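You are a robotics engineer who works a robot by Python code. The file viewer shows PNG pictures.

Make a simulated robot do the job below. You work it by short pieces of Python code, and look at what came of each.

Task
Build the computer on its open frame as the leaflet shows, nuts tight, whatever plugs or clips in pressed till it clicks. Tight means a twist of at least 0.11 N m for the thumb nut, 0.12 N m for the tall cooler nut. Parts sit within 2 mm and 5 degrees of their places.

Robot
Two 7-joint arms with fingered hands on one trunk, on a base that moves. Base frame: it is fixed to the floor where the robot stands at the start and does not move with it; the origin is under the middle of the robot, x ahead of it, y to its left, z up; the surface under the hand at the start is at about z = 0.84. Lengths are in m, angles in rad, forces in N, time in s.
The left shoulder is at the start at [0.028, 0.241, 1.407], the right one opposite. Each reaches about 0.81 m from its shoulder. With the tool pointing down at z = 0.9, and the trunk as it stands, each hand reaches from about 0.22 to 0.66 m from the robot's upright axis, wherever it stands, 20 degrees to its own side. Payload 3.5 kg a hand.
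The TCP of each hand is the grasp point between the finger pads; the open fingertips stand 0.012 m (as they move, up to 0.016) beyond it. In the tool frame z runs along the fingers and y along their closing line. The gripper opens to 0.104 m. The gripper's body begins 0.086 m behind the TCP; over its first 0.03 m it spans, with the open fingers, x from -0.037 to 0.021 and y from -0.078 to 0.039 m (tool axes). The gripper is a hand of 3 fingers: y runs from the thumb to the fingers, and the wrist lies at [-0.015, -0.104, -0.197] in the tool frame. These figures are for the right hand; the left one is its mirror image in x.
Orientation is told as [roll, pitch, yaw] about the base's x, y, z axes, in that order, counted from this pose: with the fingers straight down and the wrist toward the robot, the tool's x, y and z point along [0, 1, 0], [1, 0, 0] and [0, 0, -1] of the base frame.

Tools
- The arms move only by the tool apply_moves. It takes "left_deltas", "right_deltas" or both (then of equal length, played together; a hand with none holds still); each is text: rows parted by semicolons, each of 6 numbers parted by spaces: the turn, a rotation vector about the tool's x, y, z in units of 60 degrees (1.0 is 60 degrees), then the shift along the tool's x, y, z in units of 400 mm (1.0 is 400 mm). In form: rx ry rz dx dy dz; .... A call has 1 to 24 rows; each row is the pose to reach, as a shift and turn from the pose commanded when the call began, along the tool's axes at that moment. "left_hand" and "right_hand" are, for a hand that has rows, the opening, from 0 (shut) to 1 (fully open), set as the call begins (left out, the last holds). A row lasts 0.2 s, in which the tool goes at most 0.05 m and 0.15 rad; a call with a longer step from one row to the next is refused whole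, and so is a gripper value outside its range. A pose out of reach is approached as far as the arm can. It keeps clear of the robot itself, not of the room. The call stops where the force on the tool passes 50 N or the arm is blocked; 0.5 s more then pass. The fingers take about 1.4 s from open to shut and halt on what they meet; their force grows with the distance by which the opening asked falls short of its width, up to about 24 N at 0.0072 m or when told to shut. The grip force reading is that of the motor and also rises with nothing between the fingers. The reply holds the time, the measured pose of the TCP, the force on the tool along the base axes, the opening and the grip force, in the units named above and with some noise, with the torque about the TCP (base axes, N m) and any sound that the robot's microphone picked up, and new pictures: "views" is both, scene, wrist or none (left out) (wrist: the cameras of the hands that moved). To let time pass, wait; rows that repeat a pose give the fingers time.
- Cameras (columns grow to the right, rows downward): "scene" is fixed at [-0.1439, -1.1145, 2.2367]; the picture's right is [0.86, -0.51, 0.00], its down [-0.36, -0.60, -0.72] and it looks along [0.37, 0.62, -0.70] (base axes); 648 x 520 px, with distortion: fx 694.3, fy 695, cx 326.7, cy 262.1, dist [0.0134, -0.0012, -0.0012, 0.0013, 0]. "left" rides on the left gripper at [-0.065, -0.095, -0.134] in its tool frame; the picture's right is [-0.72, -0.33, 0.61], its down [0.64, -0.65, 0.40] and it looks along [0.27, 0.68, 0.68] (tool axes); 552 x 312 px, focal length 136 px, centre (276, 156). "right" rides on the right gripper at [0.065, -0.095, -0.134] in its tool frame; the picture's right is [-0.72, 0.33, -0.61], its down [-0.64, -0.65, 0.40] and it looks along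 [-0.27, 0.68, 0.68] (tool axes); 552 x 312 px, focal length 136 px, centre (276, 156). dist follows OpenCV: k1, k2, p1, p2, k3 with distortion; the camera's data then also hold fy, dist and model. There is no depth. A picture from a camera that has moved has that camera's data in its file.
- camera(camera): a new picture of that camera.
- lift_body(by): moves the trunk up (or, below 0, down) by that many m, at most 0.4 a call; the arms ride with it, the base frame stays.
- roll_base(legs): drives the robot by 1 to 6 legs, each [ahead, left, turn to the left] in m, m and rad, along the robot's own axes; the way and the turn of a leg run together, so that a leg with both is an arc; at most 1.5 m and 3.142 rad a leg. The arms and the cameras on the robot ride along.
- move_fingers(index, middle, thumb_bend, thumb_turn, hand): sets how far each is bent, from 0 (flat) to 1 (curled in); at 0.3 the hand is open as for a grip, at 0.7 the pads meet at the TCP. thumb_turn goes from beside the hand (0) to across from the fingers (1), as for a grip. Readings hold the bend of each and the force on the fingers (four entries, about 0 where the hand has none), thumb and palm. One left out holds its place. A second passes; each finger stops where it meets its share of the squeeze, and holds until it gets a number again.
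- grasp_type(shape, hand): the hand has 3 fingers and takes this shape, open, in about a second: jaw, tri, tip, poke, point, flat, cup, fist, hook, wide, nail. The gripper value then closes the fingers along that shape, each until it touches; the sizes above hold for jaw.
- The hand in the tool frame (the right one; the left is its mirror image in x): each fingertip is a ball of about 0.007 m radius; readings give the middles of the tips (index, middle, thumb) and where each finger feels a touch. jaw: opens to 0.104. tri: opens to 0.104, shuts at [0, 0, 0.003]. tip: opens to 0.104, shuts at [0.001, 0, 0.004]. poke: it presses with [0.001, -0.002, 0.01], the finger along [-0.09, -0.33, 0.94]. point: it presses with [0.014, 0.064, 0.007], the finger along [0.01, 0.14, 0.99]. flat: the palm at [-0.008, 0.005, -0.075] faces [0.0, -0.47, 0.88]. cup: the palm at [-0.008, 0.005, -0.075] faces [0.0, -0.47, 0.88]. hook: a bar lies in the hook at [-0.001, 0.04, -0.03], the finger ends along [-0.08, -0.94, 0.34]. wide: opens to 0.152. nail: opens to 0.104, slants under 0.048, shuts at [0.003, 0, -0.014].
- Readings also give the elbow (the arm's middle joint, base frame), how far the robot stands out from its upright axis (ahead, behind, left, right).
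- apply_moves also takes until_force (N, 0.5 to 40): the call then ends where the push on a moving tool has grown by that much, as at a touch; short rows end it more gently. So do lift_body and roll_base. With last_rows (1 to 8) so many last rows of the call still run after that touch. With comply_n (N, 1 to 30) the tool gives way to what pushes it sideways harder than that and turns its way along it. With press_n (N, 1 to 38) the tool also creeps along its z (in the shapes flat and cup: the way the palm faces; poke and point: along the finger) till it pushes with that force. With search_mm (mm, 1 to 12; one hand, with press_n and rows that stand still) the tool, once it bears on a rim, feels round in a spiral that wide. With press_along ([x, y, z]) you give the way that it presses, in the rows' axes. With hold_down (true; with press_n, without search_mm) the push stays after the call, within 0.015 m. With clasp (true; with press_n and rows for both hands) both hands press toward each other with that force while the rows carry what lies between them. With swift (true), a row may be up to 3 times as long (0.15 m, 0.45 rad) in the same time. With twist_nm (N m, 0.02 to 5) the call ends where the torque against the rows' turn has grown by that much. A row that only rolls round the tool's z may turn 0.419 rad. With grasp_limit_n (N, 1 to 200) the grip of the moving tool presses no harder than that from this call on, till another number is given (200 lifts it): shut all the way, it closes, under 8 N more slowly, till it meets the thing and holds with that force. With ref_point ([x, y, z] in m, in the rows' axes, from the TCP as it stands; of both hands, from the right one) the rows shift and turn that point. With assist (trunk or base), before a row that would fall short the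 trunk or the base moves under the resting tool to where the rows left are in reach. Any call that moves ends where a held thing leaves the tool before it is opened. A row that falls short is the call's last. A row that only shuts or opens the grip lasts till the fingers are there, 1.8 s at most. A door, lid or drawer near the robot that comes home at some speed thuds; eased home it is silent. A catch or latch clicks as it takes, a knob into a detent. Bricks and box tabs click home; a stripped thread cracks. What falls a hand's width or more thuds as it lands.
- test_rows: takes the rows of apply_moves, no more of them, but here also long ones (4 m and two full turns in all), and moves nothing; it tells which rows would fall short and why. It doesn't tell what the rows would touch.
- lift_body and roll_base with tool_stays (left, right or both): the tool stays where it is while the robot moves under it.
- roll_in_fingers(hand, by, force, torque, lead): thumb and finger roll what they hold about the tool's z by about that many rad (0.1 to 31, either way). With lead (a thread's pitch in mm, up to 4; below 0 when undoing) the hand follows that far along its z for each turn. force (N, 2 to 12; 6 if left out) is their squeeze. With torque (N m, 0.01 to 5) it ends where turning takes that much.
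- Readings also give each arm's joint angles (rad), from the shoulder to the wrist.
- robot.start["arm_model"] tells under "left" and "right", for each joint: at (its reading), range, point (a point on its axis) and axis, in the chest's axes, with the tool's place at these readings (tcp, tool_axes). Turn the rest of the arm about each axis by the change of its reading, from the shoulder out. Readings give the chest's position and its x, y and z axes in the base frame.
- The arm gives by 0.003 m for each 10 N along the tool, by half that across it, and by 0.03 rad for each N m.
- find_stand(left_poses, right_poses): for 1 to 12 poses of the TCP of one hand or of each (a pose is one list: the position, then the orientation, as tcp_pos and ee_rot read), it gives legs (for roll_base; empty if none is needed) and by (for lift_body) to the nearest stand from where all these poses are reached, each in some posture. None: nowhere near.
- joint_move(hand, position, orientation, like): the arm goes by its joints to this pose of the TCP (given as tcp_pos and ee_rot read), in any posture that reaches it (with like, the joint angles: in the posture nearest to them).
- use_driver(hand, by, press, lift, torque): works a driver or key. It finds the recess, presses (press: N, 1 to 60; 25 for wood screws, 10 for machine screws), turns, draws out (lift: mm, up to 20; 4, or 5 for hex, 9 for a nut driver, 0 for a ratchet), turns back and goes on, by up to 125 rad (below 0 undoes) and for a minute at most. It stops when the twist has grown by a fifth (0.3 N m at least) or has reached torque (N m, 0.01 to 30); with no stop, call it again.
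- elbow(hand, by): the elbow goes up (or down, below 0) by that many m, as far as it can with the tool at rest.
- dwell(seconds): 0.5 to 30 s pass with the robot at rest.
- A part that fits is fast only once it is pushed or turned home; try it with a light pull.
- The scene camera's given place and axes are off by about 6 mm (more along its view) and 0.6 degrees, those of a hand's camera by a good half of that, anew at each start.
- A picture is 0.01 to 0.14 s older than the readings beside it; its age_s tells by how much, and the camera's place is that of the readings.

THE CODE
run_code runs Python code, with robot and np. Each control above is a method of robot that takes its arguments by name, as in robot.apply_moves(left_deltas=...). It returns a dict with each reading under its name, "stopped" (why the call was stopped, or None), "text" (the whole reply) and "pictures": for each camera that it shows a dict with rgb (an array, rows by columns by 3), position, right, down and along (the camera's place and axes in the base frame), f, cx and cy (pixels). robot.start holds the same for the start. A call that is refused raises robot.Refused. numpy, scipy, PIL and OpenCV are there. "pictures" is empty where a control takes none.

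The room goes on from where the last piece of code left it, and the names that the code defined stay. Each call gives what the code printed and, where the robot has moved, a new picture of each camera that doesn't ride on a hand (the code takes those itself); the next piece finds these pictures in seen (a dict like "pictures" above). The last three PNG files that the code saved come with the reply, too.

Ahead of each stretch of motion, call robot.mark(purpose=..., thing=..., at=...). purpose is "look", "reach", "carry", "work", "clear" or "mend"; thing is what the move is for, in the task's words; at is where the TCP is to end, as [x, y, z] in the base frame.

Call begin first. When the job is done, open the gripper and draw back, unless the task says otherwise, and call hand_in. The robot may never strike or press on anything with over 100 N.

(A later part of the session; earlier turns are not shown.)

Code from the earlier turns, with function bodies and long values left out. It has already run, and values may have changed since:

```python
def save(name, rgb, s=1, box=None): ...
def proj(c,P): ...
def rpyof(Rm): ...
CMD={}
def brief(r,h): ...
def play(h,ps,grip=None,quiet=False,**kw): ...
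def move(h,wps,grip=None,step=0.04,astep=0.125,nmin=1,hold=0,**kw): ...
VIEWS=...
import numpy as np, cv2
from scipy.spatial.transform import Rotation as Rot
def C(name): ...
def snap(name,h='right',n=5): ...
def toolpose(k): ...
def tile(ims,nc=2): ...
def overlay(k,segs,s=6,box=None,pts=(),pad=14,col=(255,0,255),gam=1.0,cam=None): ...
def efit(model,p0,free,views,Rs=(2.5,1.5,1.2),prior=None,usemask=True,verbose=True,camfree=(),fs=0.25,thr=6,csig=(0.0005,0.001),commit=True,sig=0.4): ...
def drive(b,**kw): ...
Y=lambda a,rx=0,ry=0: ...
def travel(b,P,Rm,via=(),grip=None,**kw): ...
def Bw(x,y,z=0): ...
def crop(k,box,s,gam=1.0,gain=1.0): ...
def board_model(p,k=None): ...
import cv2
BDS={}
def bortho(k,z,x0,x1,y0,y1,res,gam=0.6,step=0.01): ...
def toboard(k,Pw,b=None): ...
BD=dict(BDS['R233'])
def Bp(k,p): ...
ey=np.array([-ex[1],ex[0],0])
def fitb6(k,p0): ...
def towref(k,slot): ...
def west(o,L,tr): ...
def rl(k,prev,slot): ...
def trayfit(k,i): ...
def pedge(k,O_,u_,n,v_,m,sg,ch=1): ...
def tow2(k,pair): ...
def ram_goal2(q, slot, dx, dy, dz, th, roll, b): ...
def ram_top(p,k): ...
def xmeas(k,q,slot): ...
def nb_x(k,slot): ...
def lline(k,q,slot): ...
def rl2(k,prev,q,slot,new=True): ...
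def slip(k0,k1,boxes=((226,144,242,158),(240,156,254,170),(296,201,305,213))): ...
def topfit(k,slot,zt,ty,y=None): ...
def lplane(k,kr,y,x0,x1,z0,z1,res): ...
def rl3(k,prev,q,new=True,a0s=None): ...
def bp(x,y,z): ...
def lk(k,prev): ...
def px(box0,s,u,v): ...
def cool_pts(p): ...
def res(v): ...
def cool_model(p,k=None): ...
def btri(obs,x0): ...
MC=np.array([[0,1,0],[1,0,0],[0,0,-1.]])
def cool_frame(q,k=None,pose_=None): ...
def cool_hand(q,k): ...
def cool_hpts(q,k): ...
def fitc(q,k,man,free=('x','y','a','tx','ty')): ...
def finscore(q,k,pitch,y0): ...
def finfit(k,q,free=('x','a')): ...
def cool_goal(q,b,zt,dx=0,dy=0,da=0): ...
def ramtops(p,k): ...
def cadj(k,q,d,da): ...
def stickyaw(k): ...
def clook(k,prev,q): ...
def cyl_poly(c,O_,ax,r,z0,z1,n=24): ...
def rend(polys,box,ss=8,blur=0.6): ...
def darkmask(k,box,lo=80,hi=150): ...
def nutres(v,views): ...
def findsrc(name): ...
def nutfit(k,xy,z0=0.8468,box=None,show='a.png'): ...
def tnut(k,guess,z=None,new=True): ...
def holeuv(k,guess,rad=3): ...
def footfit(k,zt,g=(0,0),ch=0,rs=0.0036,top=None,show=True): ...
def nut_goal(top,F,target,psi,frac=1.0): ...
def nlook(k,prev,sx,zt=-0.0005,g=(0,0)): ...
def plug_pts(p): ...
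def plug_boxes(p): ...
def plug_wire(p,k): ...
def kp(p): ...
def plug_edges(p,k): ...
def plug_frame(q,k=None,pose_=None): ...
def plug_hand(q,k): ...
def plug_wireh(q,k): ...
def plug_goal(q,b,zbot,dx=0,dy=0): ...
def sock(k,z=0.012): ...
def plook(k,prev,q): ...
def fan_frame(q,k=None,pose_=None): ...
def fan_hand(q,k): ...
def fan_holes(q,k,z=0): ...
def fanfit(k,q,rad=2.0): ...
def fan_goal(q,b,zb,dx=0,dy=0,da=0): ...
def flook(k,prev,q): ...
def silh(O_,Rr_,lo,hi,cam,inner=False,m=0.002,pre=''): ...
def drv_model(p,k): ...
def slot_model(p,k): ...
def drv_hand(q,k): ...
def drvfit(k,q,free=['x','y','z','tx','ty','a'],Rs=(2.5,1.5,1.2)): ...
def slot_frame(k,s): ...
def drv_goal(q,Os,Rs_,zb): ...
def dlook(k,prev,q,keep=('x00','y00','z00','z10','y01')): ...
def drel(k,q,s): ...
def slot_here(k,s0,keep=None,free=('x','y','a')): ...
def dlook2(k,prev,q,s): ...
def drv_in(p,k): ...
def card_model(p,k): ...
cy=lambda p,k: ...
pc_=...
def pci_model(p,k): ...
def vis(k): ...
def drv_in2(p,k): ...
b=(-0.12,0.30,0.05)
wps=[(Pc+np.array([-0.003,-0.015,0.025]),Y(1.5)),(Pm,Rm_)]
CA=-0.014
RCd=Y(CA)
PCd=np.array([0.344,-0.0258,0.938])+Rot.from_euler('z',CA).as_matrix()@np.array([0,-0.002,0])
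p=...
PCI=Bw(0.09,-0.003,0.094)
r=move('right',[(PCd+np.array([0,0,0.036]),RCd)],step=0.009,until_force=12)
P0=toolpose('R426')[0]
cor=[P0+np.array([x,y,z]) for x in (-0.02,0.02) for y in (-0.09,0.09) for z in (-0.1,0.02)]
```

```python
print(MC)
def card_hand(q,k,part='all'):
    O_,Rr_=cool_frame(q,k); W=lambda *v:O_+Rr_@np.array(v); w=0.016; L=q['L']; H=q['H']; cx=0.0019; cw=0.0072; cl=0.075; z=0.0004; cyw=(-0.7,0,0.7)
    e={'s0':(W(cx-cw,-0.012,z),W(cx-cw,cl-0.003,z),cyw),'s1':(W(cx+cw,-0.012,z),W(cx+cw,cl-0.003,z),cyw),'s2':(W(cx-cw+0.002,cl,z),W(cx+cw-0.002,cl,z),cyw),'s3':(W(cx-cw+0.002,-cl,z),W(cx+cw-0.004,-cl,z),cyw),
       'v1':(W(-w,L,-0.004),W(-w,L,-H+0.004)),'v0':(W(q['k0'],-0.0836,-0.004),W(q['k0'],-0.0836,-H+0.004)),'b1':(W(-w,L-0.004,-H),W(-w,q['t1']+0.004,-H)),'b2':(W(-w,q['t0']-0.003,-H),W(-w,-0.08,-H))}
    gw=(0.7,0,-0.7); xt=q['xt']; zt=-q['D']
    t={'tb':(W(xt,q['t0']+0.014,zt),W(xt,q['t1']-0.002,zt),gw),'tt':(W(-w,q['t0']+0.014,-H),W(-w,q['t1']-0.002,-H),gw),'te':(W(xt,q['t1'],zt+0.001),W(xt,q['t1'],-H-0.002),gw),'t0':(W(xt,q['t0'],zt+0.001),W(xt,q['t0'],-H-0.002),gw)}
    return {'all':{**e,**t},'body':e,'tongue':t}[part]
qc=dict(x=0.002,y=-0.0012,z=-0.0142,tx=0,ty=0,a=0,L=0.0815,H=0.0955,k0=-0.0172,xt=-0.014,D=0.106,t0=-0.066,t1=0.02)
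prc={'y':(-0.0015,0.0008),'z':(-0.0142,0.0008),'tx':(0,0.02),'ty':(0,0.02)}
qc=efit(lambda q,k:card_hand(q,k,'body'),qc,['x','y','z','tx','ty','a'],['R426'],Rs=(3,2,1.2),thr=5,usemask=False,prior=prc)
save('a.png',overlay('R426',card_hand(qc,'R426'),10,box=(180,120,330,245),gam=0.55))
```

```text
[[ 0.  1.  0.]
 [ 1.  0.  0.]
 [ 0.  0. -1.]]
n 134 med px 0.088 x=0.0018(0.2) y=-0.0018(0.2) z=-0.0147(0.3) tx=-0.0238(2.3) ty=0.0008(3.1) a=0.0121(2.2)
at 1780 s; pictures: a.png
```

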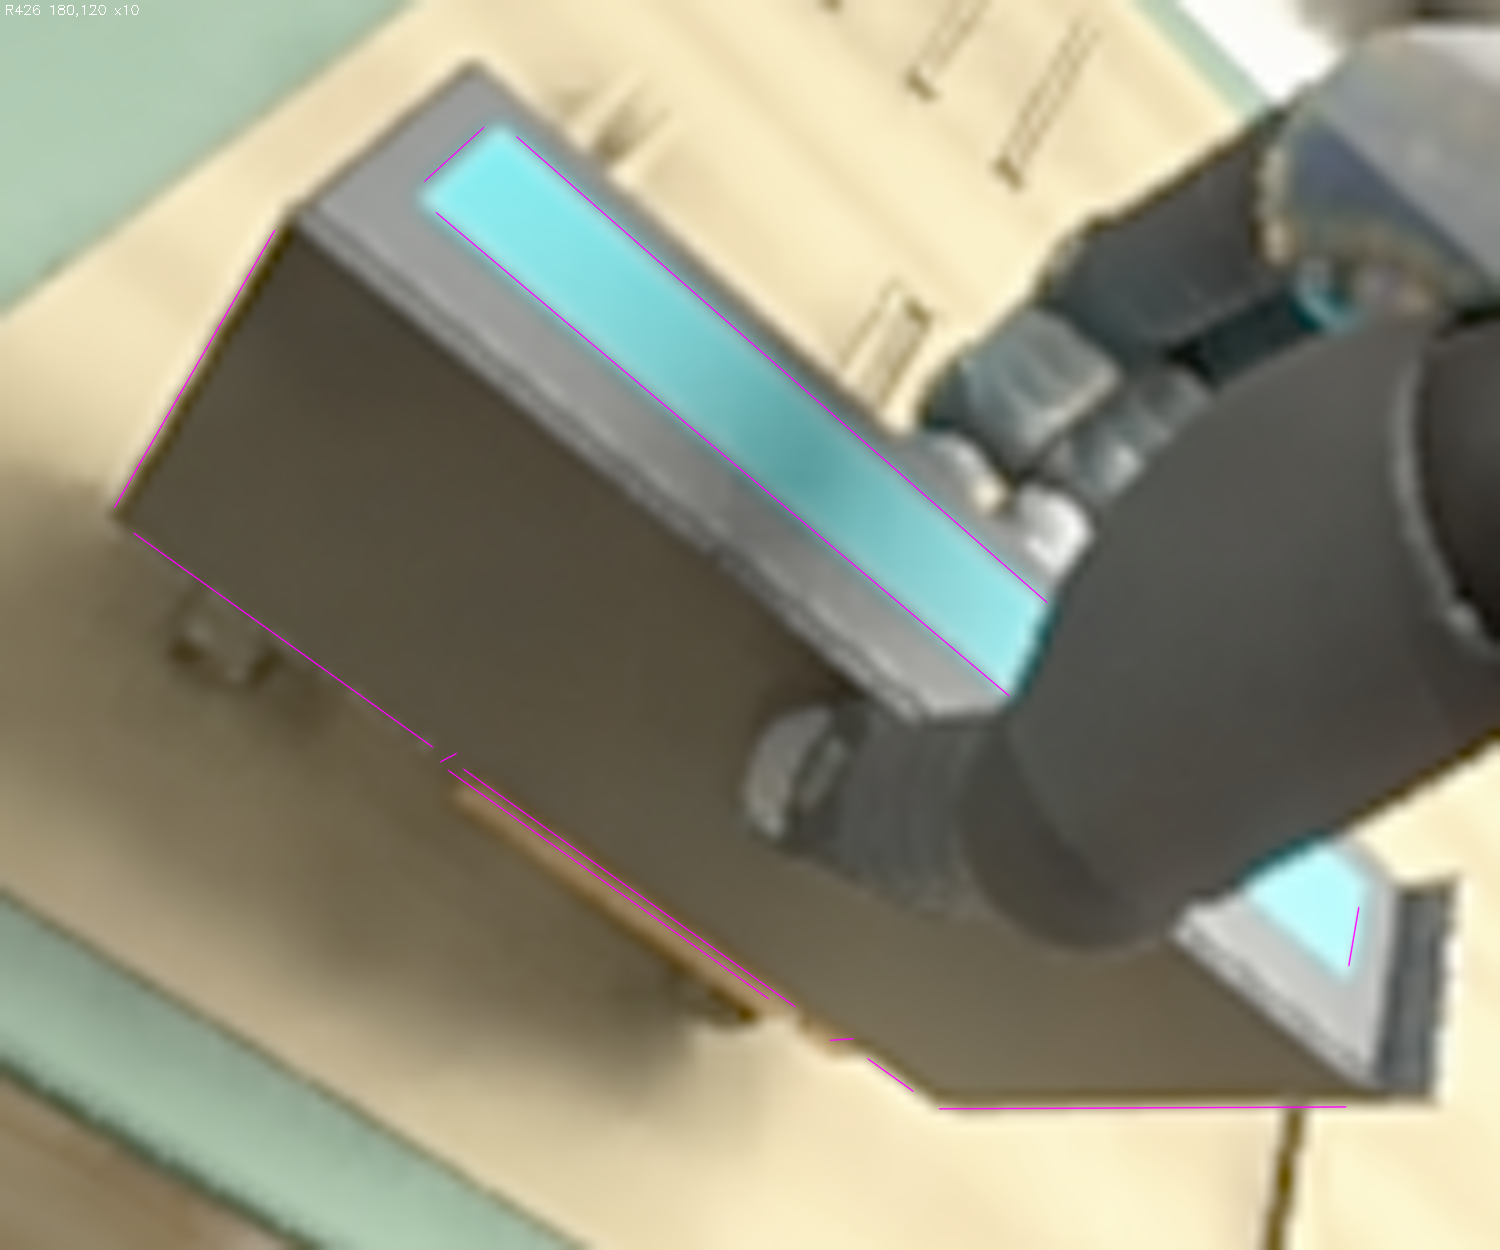

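```python
def card_edges(O_,Rr_,q,part='all'):
    W=lambda *v:O_+Rr_@np.array(v); w=q['wb']; L=q['L']; H=q['H']; cx=0.0019; cw=0.0072; cl=0.075; z=0.0004; cyw=(-0.7,0,0.7)
    e={'s0':(W(cx-cw,-0.004,z),W(cx-cw,cl-0.003,z),cyw),'s1':(W(cx+cw,-0.004,z),W(cx+cw,cl-0.003,z),cyw),'s2':(W(cx-cw+0.002,cl,z),W(cx+cw-0.002,cl,z),cyw),'s3':(W(cx-cw+0.002,-cl,z),W(cx+cw-0.006,-cl,z),cyw),
       'v1':(W(-w,L,-0.004),W(-w,L,-H+0.004)),'v0':(W(q['k0'],-0.0836,-0.004),W(q['k0'],-0.0836,-H+0.004)),'b1':(W(-w,L-0.004,-H),W(-w,q['t1']+0.004,-H)),'b2':(W(-w,q['t0']-0.004,-H),W(-w,-0.08,-H)),
       'tp':(W(-w,0.0,0),W(-w,L-0.004,0))}
    gw=(0.7,0,-0.7); xt=q['xt']; zt=-q['D']
    t={'tb':(W(xt,q['t0']+0.024,zt),W(xt,q['t1']-0.002,zt),gw),'tt':(W(-w,q['t0']+0.014,-H),W(-w,q['t1']-0.002,-H),gw),'te':(W(xt,q['t1'],zt+0.001),W(xt,q['t1'],-H-0.001),gw),'t0':(W(xt,q['t0'],zt+0.001),W(xt,q['t0'],-H-0.001),gw)}
    return {'all':{**e,**t},'body':e,'tongue':t,'bt':{**e,'tt':t['tt']}}[part]
def card_hand(q,k,part='all'): return card_edges(*cool_frame(q,k),q,part)
def card_tray(p,k):
    e=card_edges(np.array([p['x'+k],p['y'+k],p['z']]),Rot.from_euler('z',p['a']).as_matrix(),p,'bt'); 
    if k=='R424': e.pop('tt')
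    return e
pt=dict(qc,wb=0.016,z=0.9531,a=-0.0155,xR423=0.3445,yR423=-0.0253,xR424=0.3445,yR424=-0.0256)
pt=efit(card_tray,pt,['xR423','yR423','xR424','yR424','a','wb','L','H','k0'],['R423','R424'],Rs=(2,1.5,1.2),thr=5,usemask=False)
for n in ('wb','L','H','k0'): qc[n]=pt[n]
for k in ('R424','R425','R426'):
    q_=efit(lambda q,k:card_hand(q,k,'bt' if k!='R424' else 'body'),qc,['x','y','z','tx','ty','a'],[k],Rs=(2,1.5,1.2),thr=5,usemask=False,prior={'z':(-0.0142,0.0008),'tx':(0,0.03),'ty':(0,0.03)})
qc=dict(q_,xt=-qc['wb'],t1=0.017,t0=-0.068,D=0.107)
qc=efit(lambda q,k:card_hand(q,k,'tongue'),qc,['D','t0','t1'],['R426'],Rs=(2,1.5,1.2),thr=3,usemask=False)
save('a.png',overlay('R426',card_hand(qc,'R426'),18,box=(205,180,285,238),gam=0.55))
```

```text
n 297 med px 0.13 xR423=0.3447(0.1) yR423=-0.0264(0.2) xR424=0.3448(0.1) yR424=-0.0267(0.2) a=-0.0135(1.5) wb=0.0163(0.1) L=0.0824(0.2) H=0.0939(0.5) k0=-0.0178(0.2)
n 156 med px 0.123 x=0.0012(0.2) y=0.0001(0.2) z=-0.0137(0.3) tx=-0.0057(2.2) ty=0.0066(2.8) a=0.0019(2.0)
n 182 med px 0.089 x=0.0009(0.2) y=-0.0010(0.2) z=-0.0141(0.3) tx=-0.0174(1.6) ty=0.0066(2.8) a=0.0039(1.9)
n 181 med px 0.097 x=0.0010(0.2) y=-0.0009(0.2) z=-0.0136(0.3) tx=-0.0169(1.6) ty=0.0015(3.0) a=0.0093(1.9)
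n 35 med px 0.057 D=0.1085(0.5) t0=-0.0588(1.0) t1=0.0167(0.6)
at 1780 s; pictures: a.png
```

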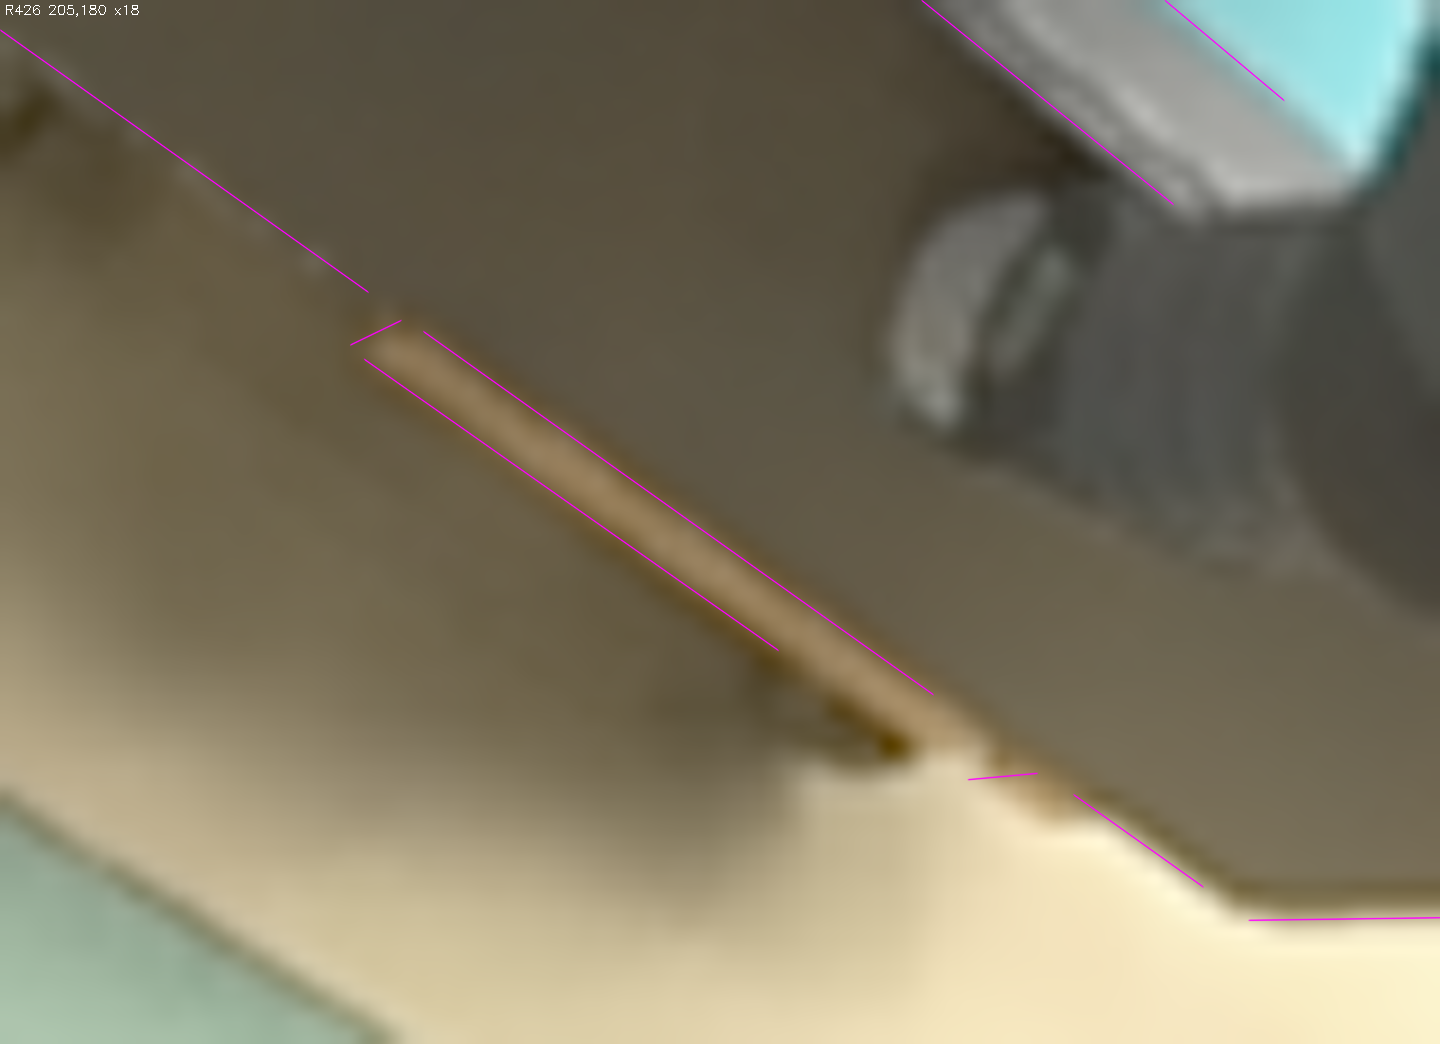

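```python
def backplane(k,q,y0=-0.095,y1=0.04,z0=-0.118,z1=-0.08,res=0.0001,gam=0.55,xo=None):
    O_,Rr_=cool_frame(q,k); ys=np.arange(y1,y0,-res); zs=np.arange(z1,z0,-res); Z,Yy=np.meshgrid(zs,ys,indexing='ij'); cc=C(k)
    Pw=O_+np.stack([np.full_like(Z,-q['wb'] if xo is None else xo),Yy,Z],-1).reshape(-1,3)@Rr_.T
    u=np.array(proj(cc,Pw)).reshape(*Z.shape,2).astype(np.float32); im=cv2.remap(np.asarray(cc['rgb'],np.float32),u[...,0],u[...,1],cv2.INTER_CUBIC)
    im=(np.clip(im/255,0,1)**gam*255).astype(np.uint8).copy()
    for y in np.arange(np.ceil(y0/0.005)*0.005,y1,0.005):
        j=int((y1-y)/res); cv2.putText(im,'%d'%round(y*1e3),(j-10,12),0,0.35,(255,255,0),1)
        for z in np.arange(np.ceil(z0/0.005)*0.005,z1,0.005): cv2.circle(im,(j,int((z1-z)/res)),1,(255,0,255),-1); cv2.putText(im,'%d'%round(z*1e3),(0,int((z1-z)/res)+4),0,0.35,(255,255,0),1)
    return im
q5=efit(lambda q,k:card_hand(q,k,'bt'),qc,['x','y','z','tx','ty','a'],['R425'],Rs=(2,1.5,1.2),thr=5,usemask=False,prior={'z':(-0.0142,0.0008),'tx':(0,0.03),'ty':(0,0.03)})
save('a.png',tile([backplane('R426',qc),backplane('R425',q5)],1))
```

```text
n 182 med px 0.092 x=0.0009(0.2) y=-0.0010(0.2) z=-0.0141(0.3) tx=-0.0173(1.6) ty=0.0066(2.8) a=0.0041(1.9)
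at 1780 s; pictures: a.png
```

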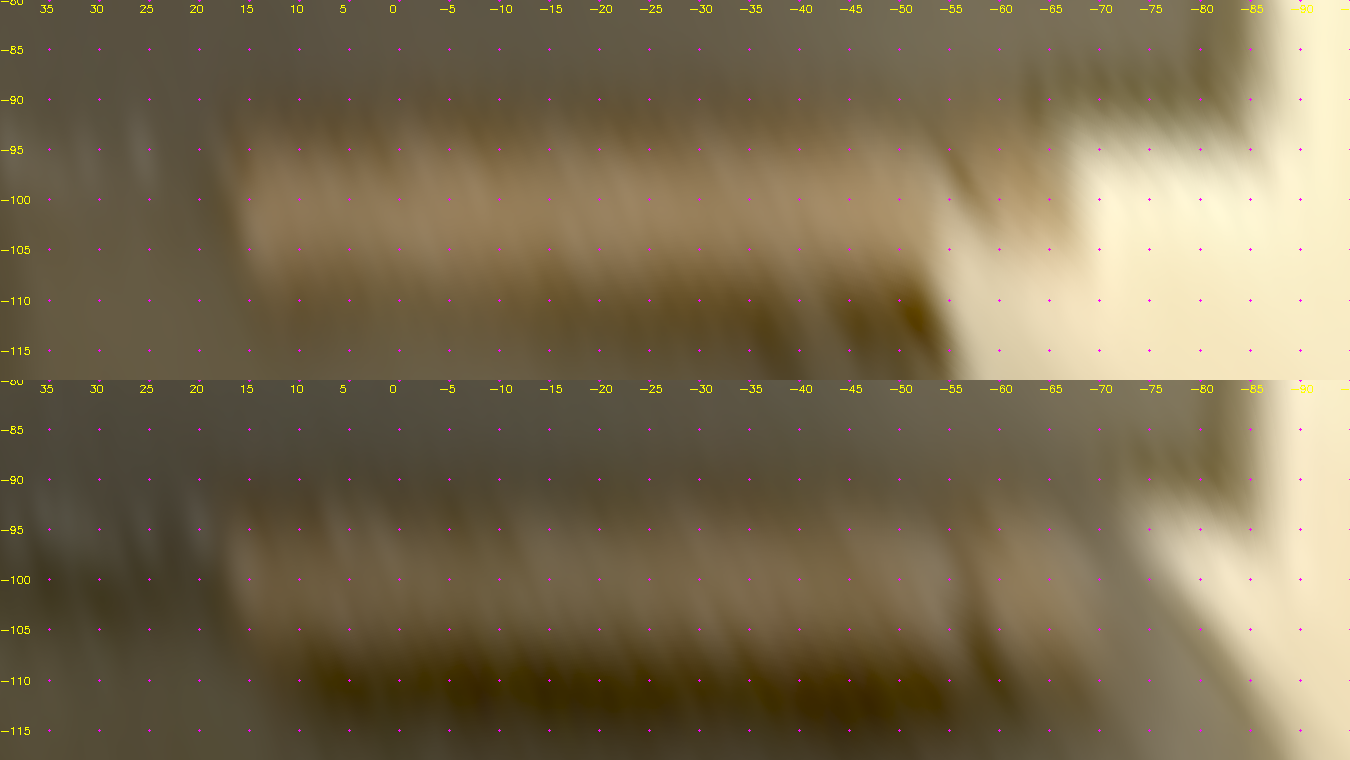

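```python
qc.update(t0=-0.068,t1=0.0165,D=0.1075)
PH=Bw(0.086,0.0,0.172); print(PH)
r=travel((0.04,0.67,0.2),PH,Y(0.021),via=[(PCd+np.array([0.03,0.02,0.06]),Y(-0.03))],step=0.035)
brief(r,'right'); print(r['right_fingertips']); snap('R427',n=8)
BDS['R427']=efit(board_model,dict(BD,**BDS['R422']),['x','y','a'],['R427'],thr=4,Rs=(5,3,2,1.2),verbose=True)
def cardfit(k,q,part='bt'): return efit(lambda q_,k_:card_hand(q_,k_,part),q,['x','y','z','tx','ty','a'],[k],Rs=(2.5,1.5,1.2),thr=5,usemask=False,prior={'z':(-0.0138,0.0006),'tx':(0,0.03),'ty':(0,0.03)})
qc=cardfit('R427',qc)
pp_=dict(x=0.076,y=-0.0257,a=0.0,w=0.004,L=0.045,zt=0.011)
save('a.png',tile([overlay('R427',{**card_hand(qc,'R427'),**pci_model(pp_,'R427')},6,box=(150,115,330,260),gam=0.6),bortho('R427',0.011,0.04,0.11,-0.09,0.04,0.00015,gam=0.7)],2))
```

```text
[0.6858 0.6006 1.0351]
base [0.0365, 0.6714, 0.195] stop None
    right P [0.6875 0.6009 1.0348] rpy [-0.001  0.003  0.022] F [-0.1, 0.4, -3.9] T [-0.02, -0.03, 0.0] w 0.0239 gf 19.5 [12.2, 7.3, 0.0, 0.0, 19.5, 0.0]
t 1785.5 stop: None | P [0.6875 0.6009 1.0348] rpy [-0.001  0.003  0.022] F [-0.1, 0.4, -3.9] T [-0.02, -0.03, 0.0] w 0.0239 gf 19.5 [12.2, 7.3, 0.0, 0.0, 19.5, 0.0]
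    right_touch : [[0.0048, 0.0144, 0.0038], [-0.0119, 0.0139, 0.0044], [-0.0001, -0.0171, 0.0027]]
[[0.0056, 0.0185, 0.0035], [-0.012, 0.0195, 0.0044], [-0.0001, -0.022, 0.0025]]
n 177 med px 0.228 x=0.5971(0.2) y=0.5989(0.1) a=0.0230(1.1)
n 179 med px 0.105 x=0.0010(0.2) y=-0.0007(0.2) z=-0.0131(0.3) tx=-0.0174(1.6) ty=0.0031(2.8) a=0.0098(1.9)
at 1785 s; pictures: scene
```

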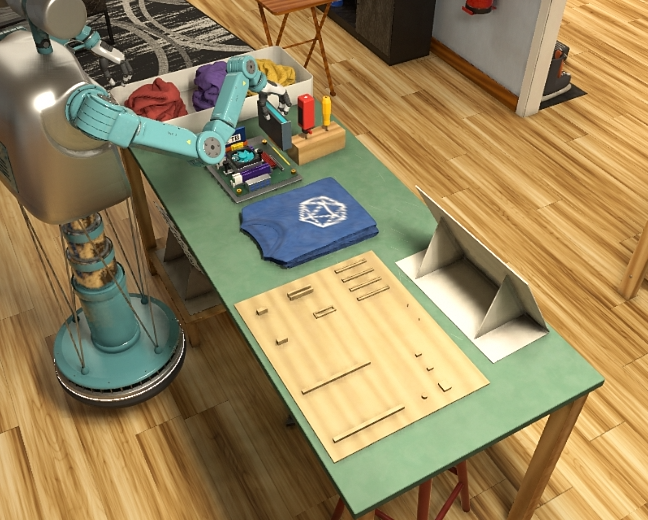

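```python
save('a.png',overlay('R427',{**card_hand(qc,'R427'),**pci_model(pp_,'R427')},8,box=(150,125,320,260),gam=0.6))
save('b.png',bortho('R427',0.011,0.04,0.11,-0.09,0.04,0.00012,gam=0.7,step=0.005))
```

```text
at 1785 s; pictures: a.png, b.png
```

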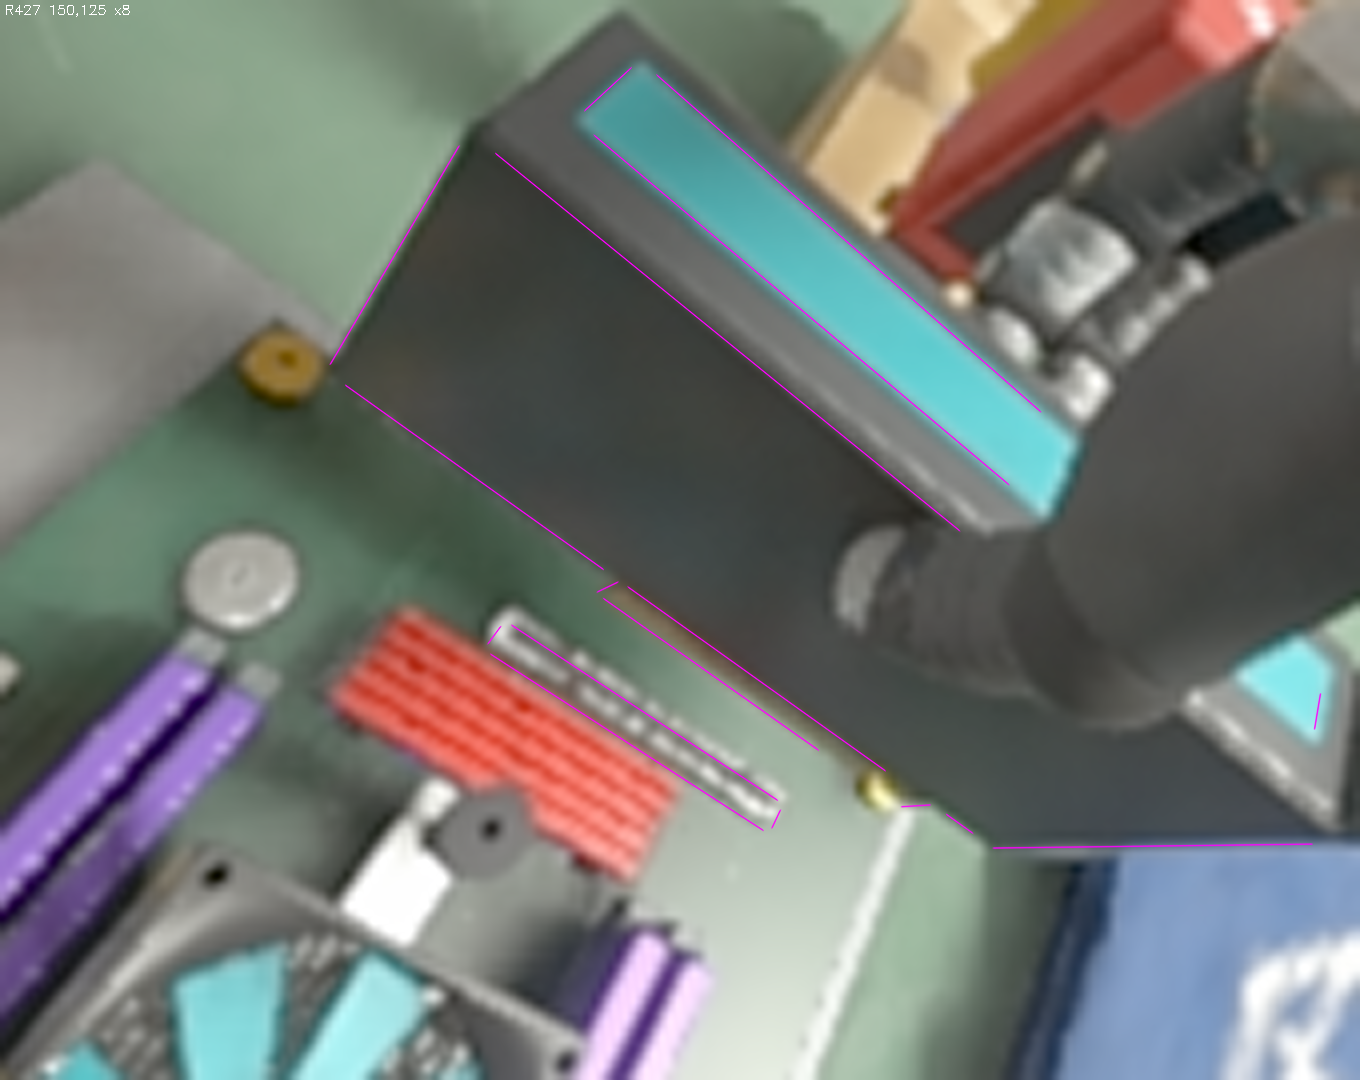

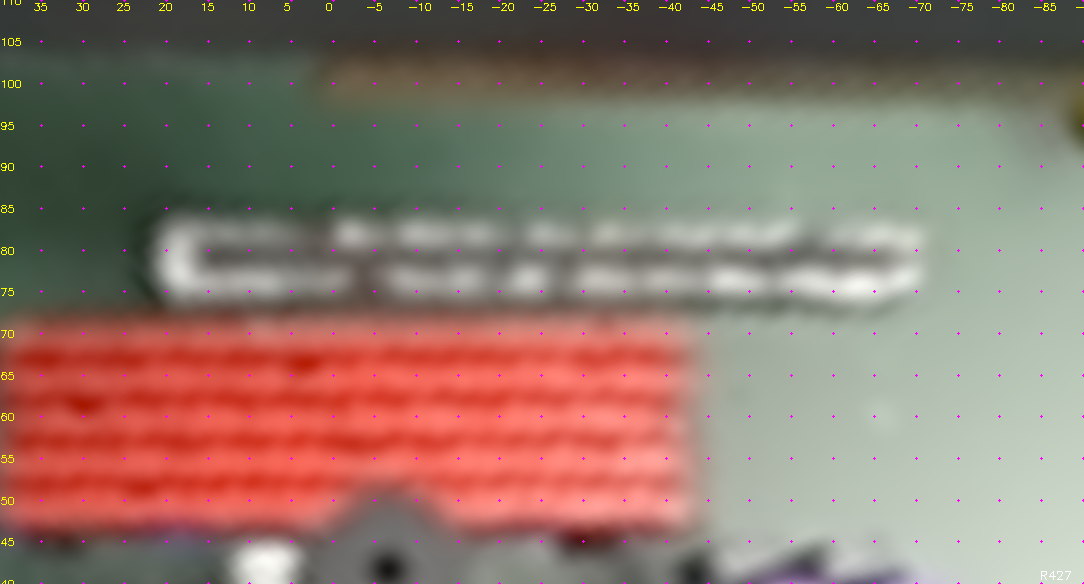

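```python
TG=np.array([-0.0155,-0.0257,-0.1072])
def card_goal(q,Ps,yaw,tb=0.004):
    Rcard=Rot.from_euler('z',yaw).as_matrix()
    Rm=Rcard@(Rot.from_euler('xyz',[q['tx']+tb,q['ty']-0.003,q['a']]).as_matrix()@MC).T
    tt=np.array([q['x'],q['y'],q['z']])+Rot.from_euler('xyz',[q['tx'],q['ty'],q['a']]).as_matrix()@MC@TG
    return Ps-Rm@tt,Rm
Ps=Bp('R427',(0.0788,-0.0254,0.0165)); Pg,Rg=card_goal(qc,Ps,0.022); print(Ps,Pg,rpyof(Rg))
r=move('right',[(Pg+np.array([0,0,0.016]),Rg)],step=0.025,quiet=True)
r=move('right',[(Pg,Rg)],step=0.008,until_force=4)
def klook(k,prev,q):
    snap(k,n=8); BDS[k]=dict(BDS[prev]); q=cardfit(k,q,'body'); O_,Rr_=cool_frame(q,k)
    ends=[toboard(k,O_+Rr_@np.array([-0.0155,y,-0.1072])) for y in (0.0165,-0.068)]
    print('tongue ends (board)',[(e*1e3).round(1).tolist() for e in ends],'top mid',(toboard(k,O_+Rr_@np.array([-0.0155,-0.0257,0]))*1e3).round(1))
    save('a.png',tile([bortho(k,0.011,0.062,0.092,-0.085,0.035,0.0001,gam=0.55,step=0.005),bortho(k,float(np.mean(ends,0)[2]),0.062,0.092,-0.085,0.035,0.0001,gam=0.55,step=0.005)],1))
    save('b.png',crop(k,(195,175,295,250),13,0.55)); return q
qc=klook('R428','R427',qc)
```

```text
[0.6764 0.5754 0.8797] [0.6915 0.6001 0.9739] [0.     0.0134 0.0318]
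t 1787.9 stop: None | P [0.6919 0.5997 0.9741] rpy [-0.003  0.017  0.031] F [-0.1, 0.1, -3.8] T [0.0, -0.02, -0.01] w 0.0238 gf 19.9 [12.2, 7.3, 0.0, 0.0, 19.5, 0.0]
    right_touch : [[0.0056, 0.0139, 0.0044], [-0.0112, 0.0141, 0.004], [-0.0002, -0.0173, 0.0031]]
    right joints allow a turn about the tool's z of : [1.222, -1.396]
n 161 med px 0.159 x=0.0008(0.2) y=-0.0009(0.2) z=-0.0135(0.3) tx=-0.0043(2.0) ty=0.0080(3.1) a=0.0018(2.0)
tongue ends (board) [[77.6, 16.2, 17.6], [78.0, -68.3, 17.2]] top mid [ 79.2 -26.5 124.6]
at 1788 s; pictures: scene, a.png, b.png
```

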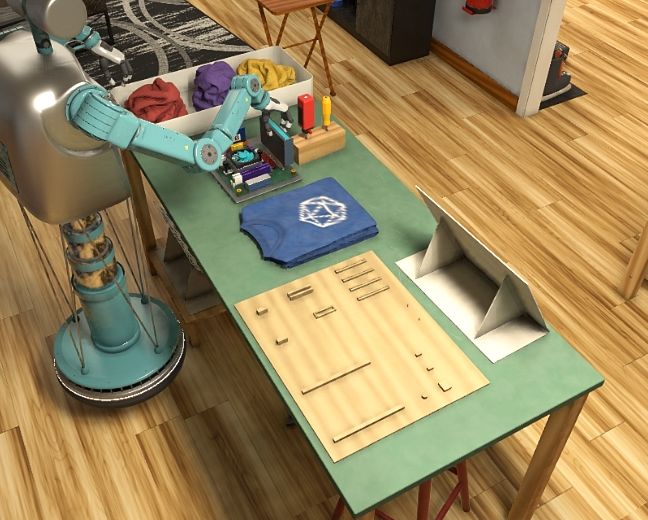

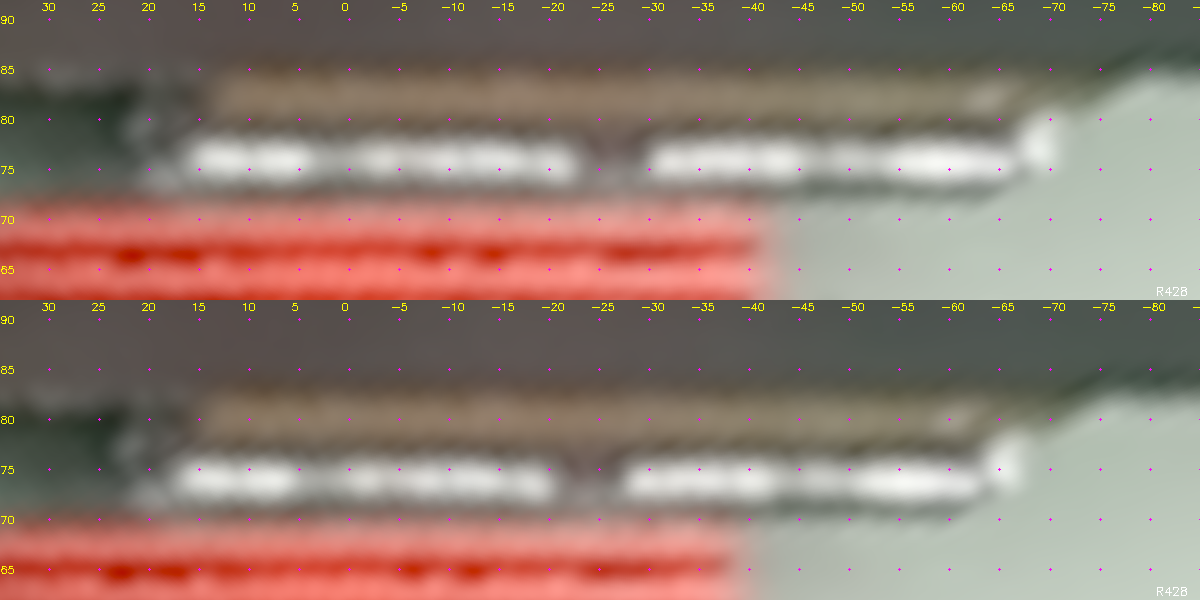

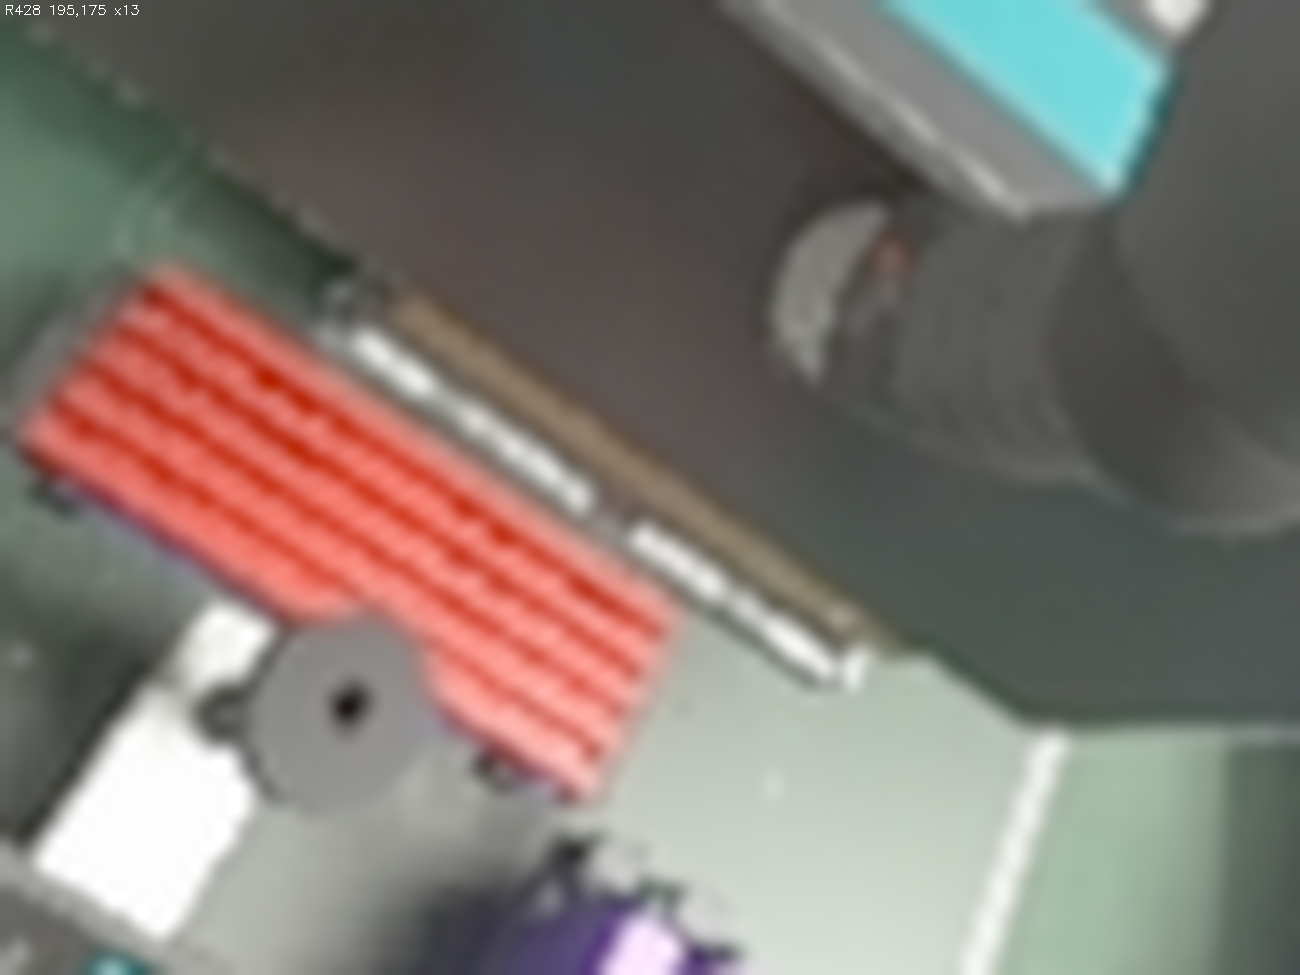

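```python
Pc,Rc=CMD['right']; Rn=Rot.from_euler('z',-0.003).as_matrix()@Rot.from_euler('y',-0.009).as_matrix()@Rc; Pn=Pc+ey*0.0012
r=move('right',[(Pn+np.array([0,0,-0.002]),Rn),(Pn+np.array([0,0,-0.019]),Rn)],step=0.002,until_force=3.5)
qc=klook('R429','R428',qc)
```

```text
t 1790.4 stop: stopped in row 10 (right hand): the force on the tool changed by as much as was asked; the commanded pose now lies on the row's line, as far along as the tool got | P [0.6911 0.601  0.9618] rpy [0.001 0.003 0.031] F [0.2, 0.2, -4.2] T [-0.03, -0.03, -0.01] w 0.0238 gf 19.9 [12.3, 7.4, 0.1, 0.1, 19.8, 0.1]
    right_touch : [[0.0058, 0.0146, 0.004], [-0.0117, 0.0137, 0.0041], [-0.0006, -0.0169, 0.0028]]
    right joints allow a turn about the tool's z of : [1.222, -1.396]
    stopped in row 10 (right hand) : the force on the tool changed by as much as was asked; the commanded pose now lies on the row's line, as far along as the tool got
n 161 med px 0.147 x=0.0011(0.2) y=-0.0007(0.2) z=-0.0130(0.3) tx=-0.0115(2.0) ty=0.0027(3.3) a=0.0104(2.0)
tongue ends (board) [[79.0, 17.6, 4.3], [78.8, -66.9, 4.0]] top mid [ 78.  -25.  111.4]
at 1790 s; pictures: scene, a.png, b.png
```

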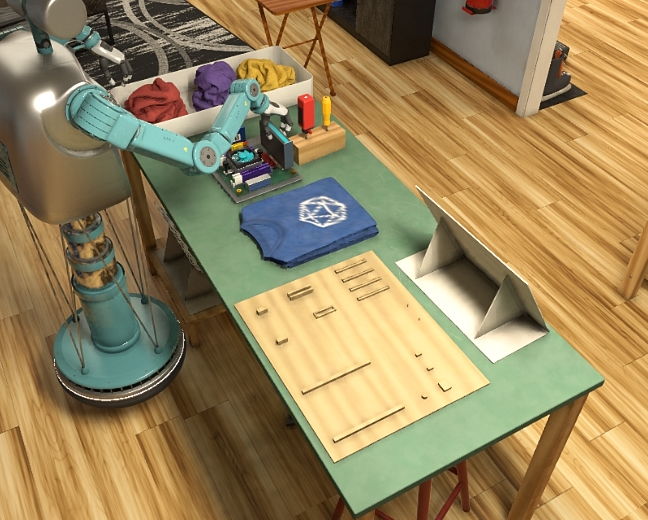

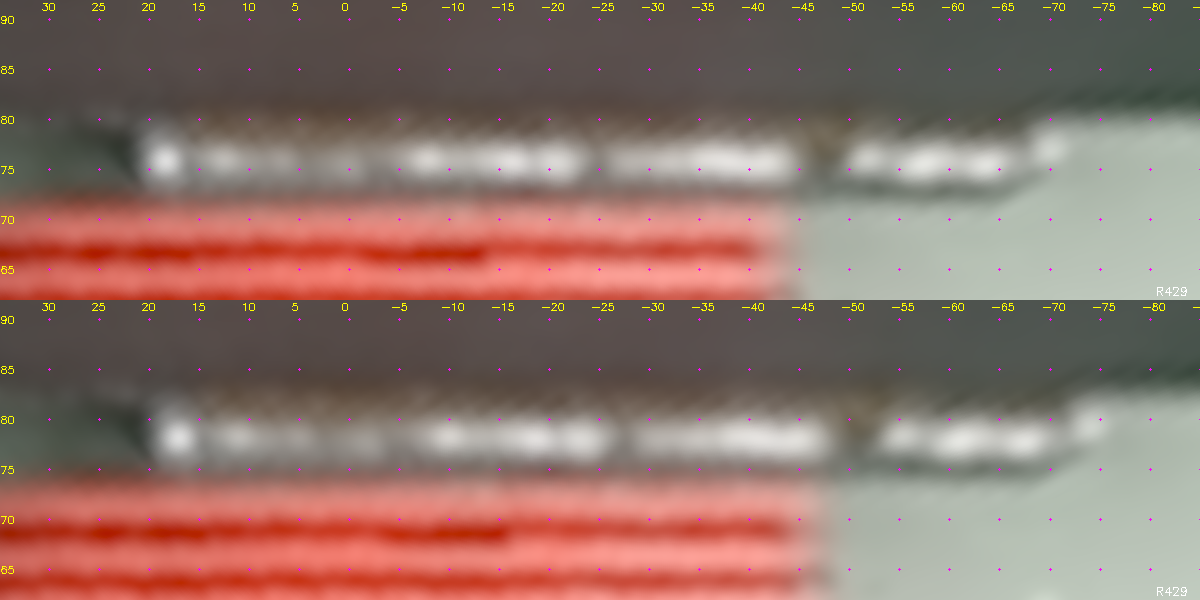

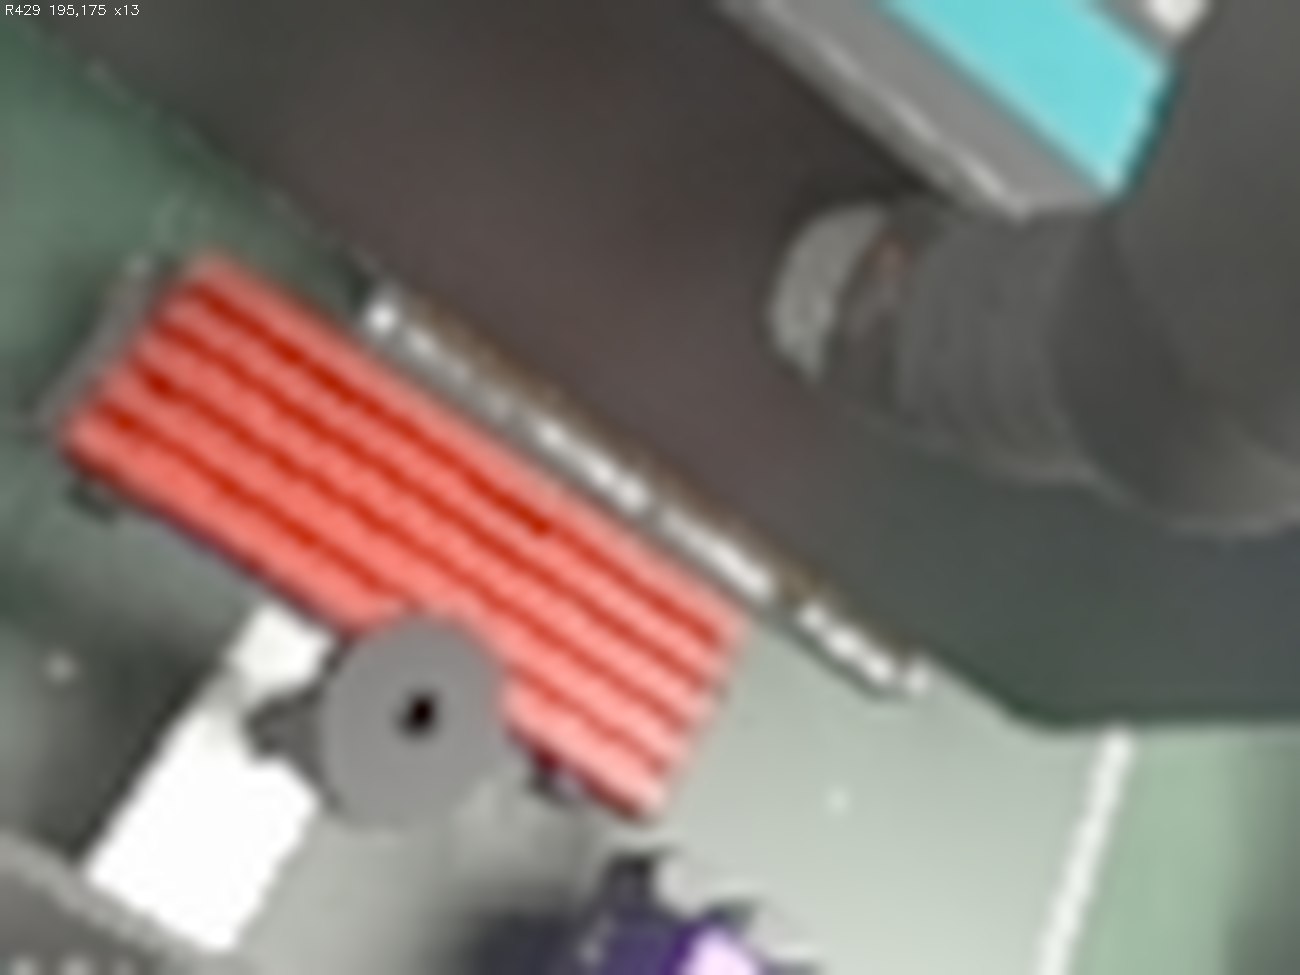

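```python
robot.mark(purpose="work",thing="graphics card",at=[0.691,0.601,0.958])
Pc,Rc=CMD['right']
r=move('right',[(Pc+np.array([0,0,-0.018]),Rc)],step=0.002,until_force=19,grasp_limit_n=22)
print(r['right_fingertips'])
qc=klook('R430','R429',qc)
```

```text
*** heard: snap
t 1792.9 stop: stopped in row 9 (right hand): the force on the tool changed by as much as was asked; the commanded pose now lies on the row's line, as far along as the tool got | P [0.6921 0.5989 0.9567] rpy [ 0.002 -0.007  0.028] F [-3.2, -1.3, 2.0] T [0.03, 0.07, 0.02] w 0.0242 gf 21.7 [12.7, 7.7, 0.0, 0.1, 23.8, 0.0]
    right_touch : [[0.0055, 0.0141, 0.0039], [-0.0105, 0.0135, 0.0044], [-0.0006, -0.019, 0.0024]]
    right joints allow a turn about the tool's z of : [1.222, -1.396]
    heard : snap
    stopped in row 9 (right hand) : the force on the tool changed by as much as was asked; the commanded pose now lies on the row's line, as far along as the tool got
[[0.006, 0.0192, 0.0045], [-0.0115, 0.0181, 0.0035], [-0.0002, -0.023, 0.0027]]
n 161 med px 0.126 x=0.0011(0.2) y=-0.0011(0.2) z=-0.0133(0.3) tx=0.0074(1.9) ty=0.0035(3.0) a=-0.0004(1.9)
tongue ends (board) [[78.8, 16.7, -0.8], [79.3, -67.8, -1.3]] top mid [ 79.1 -26.2 106.1]
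at 1793 s; pictures: scene, a.png, b.png
```

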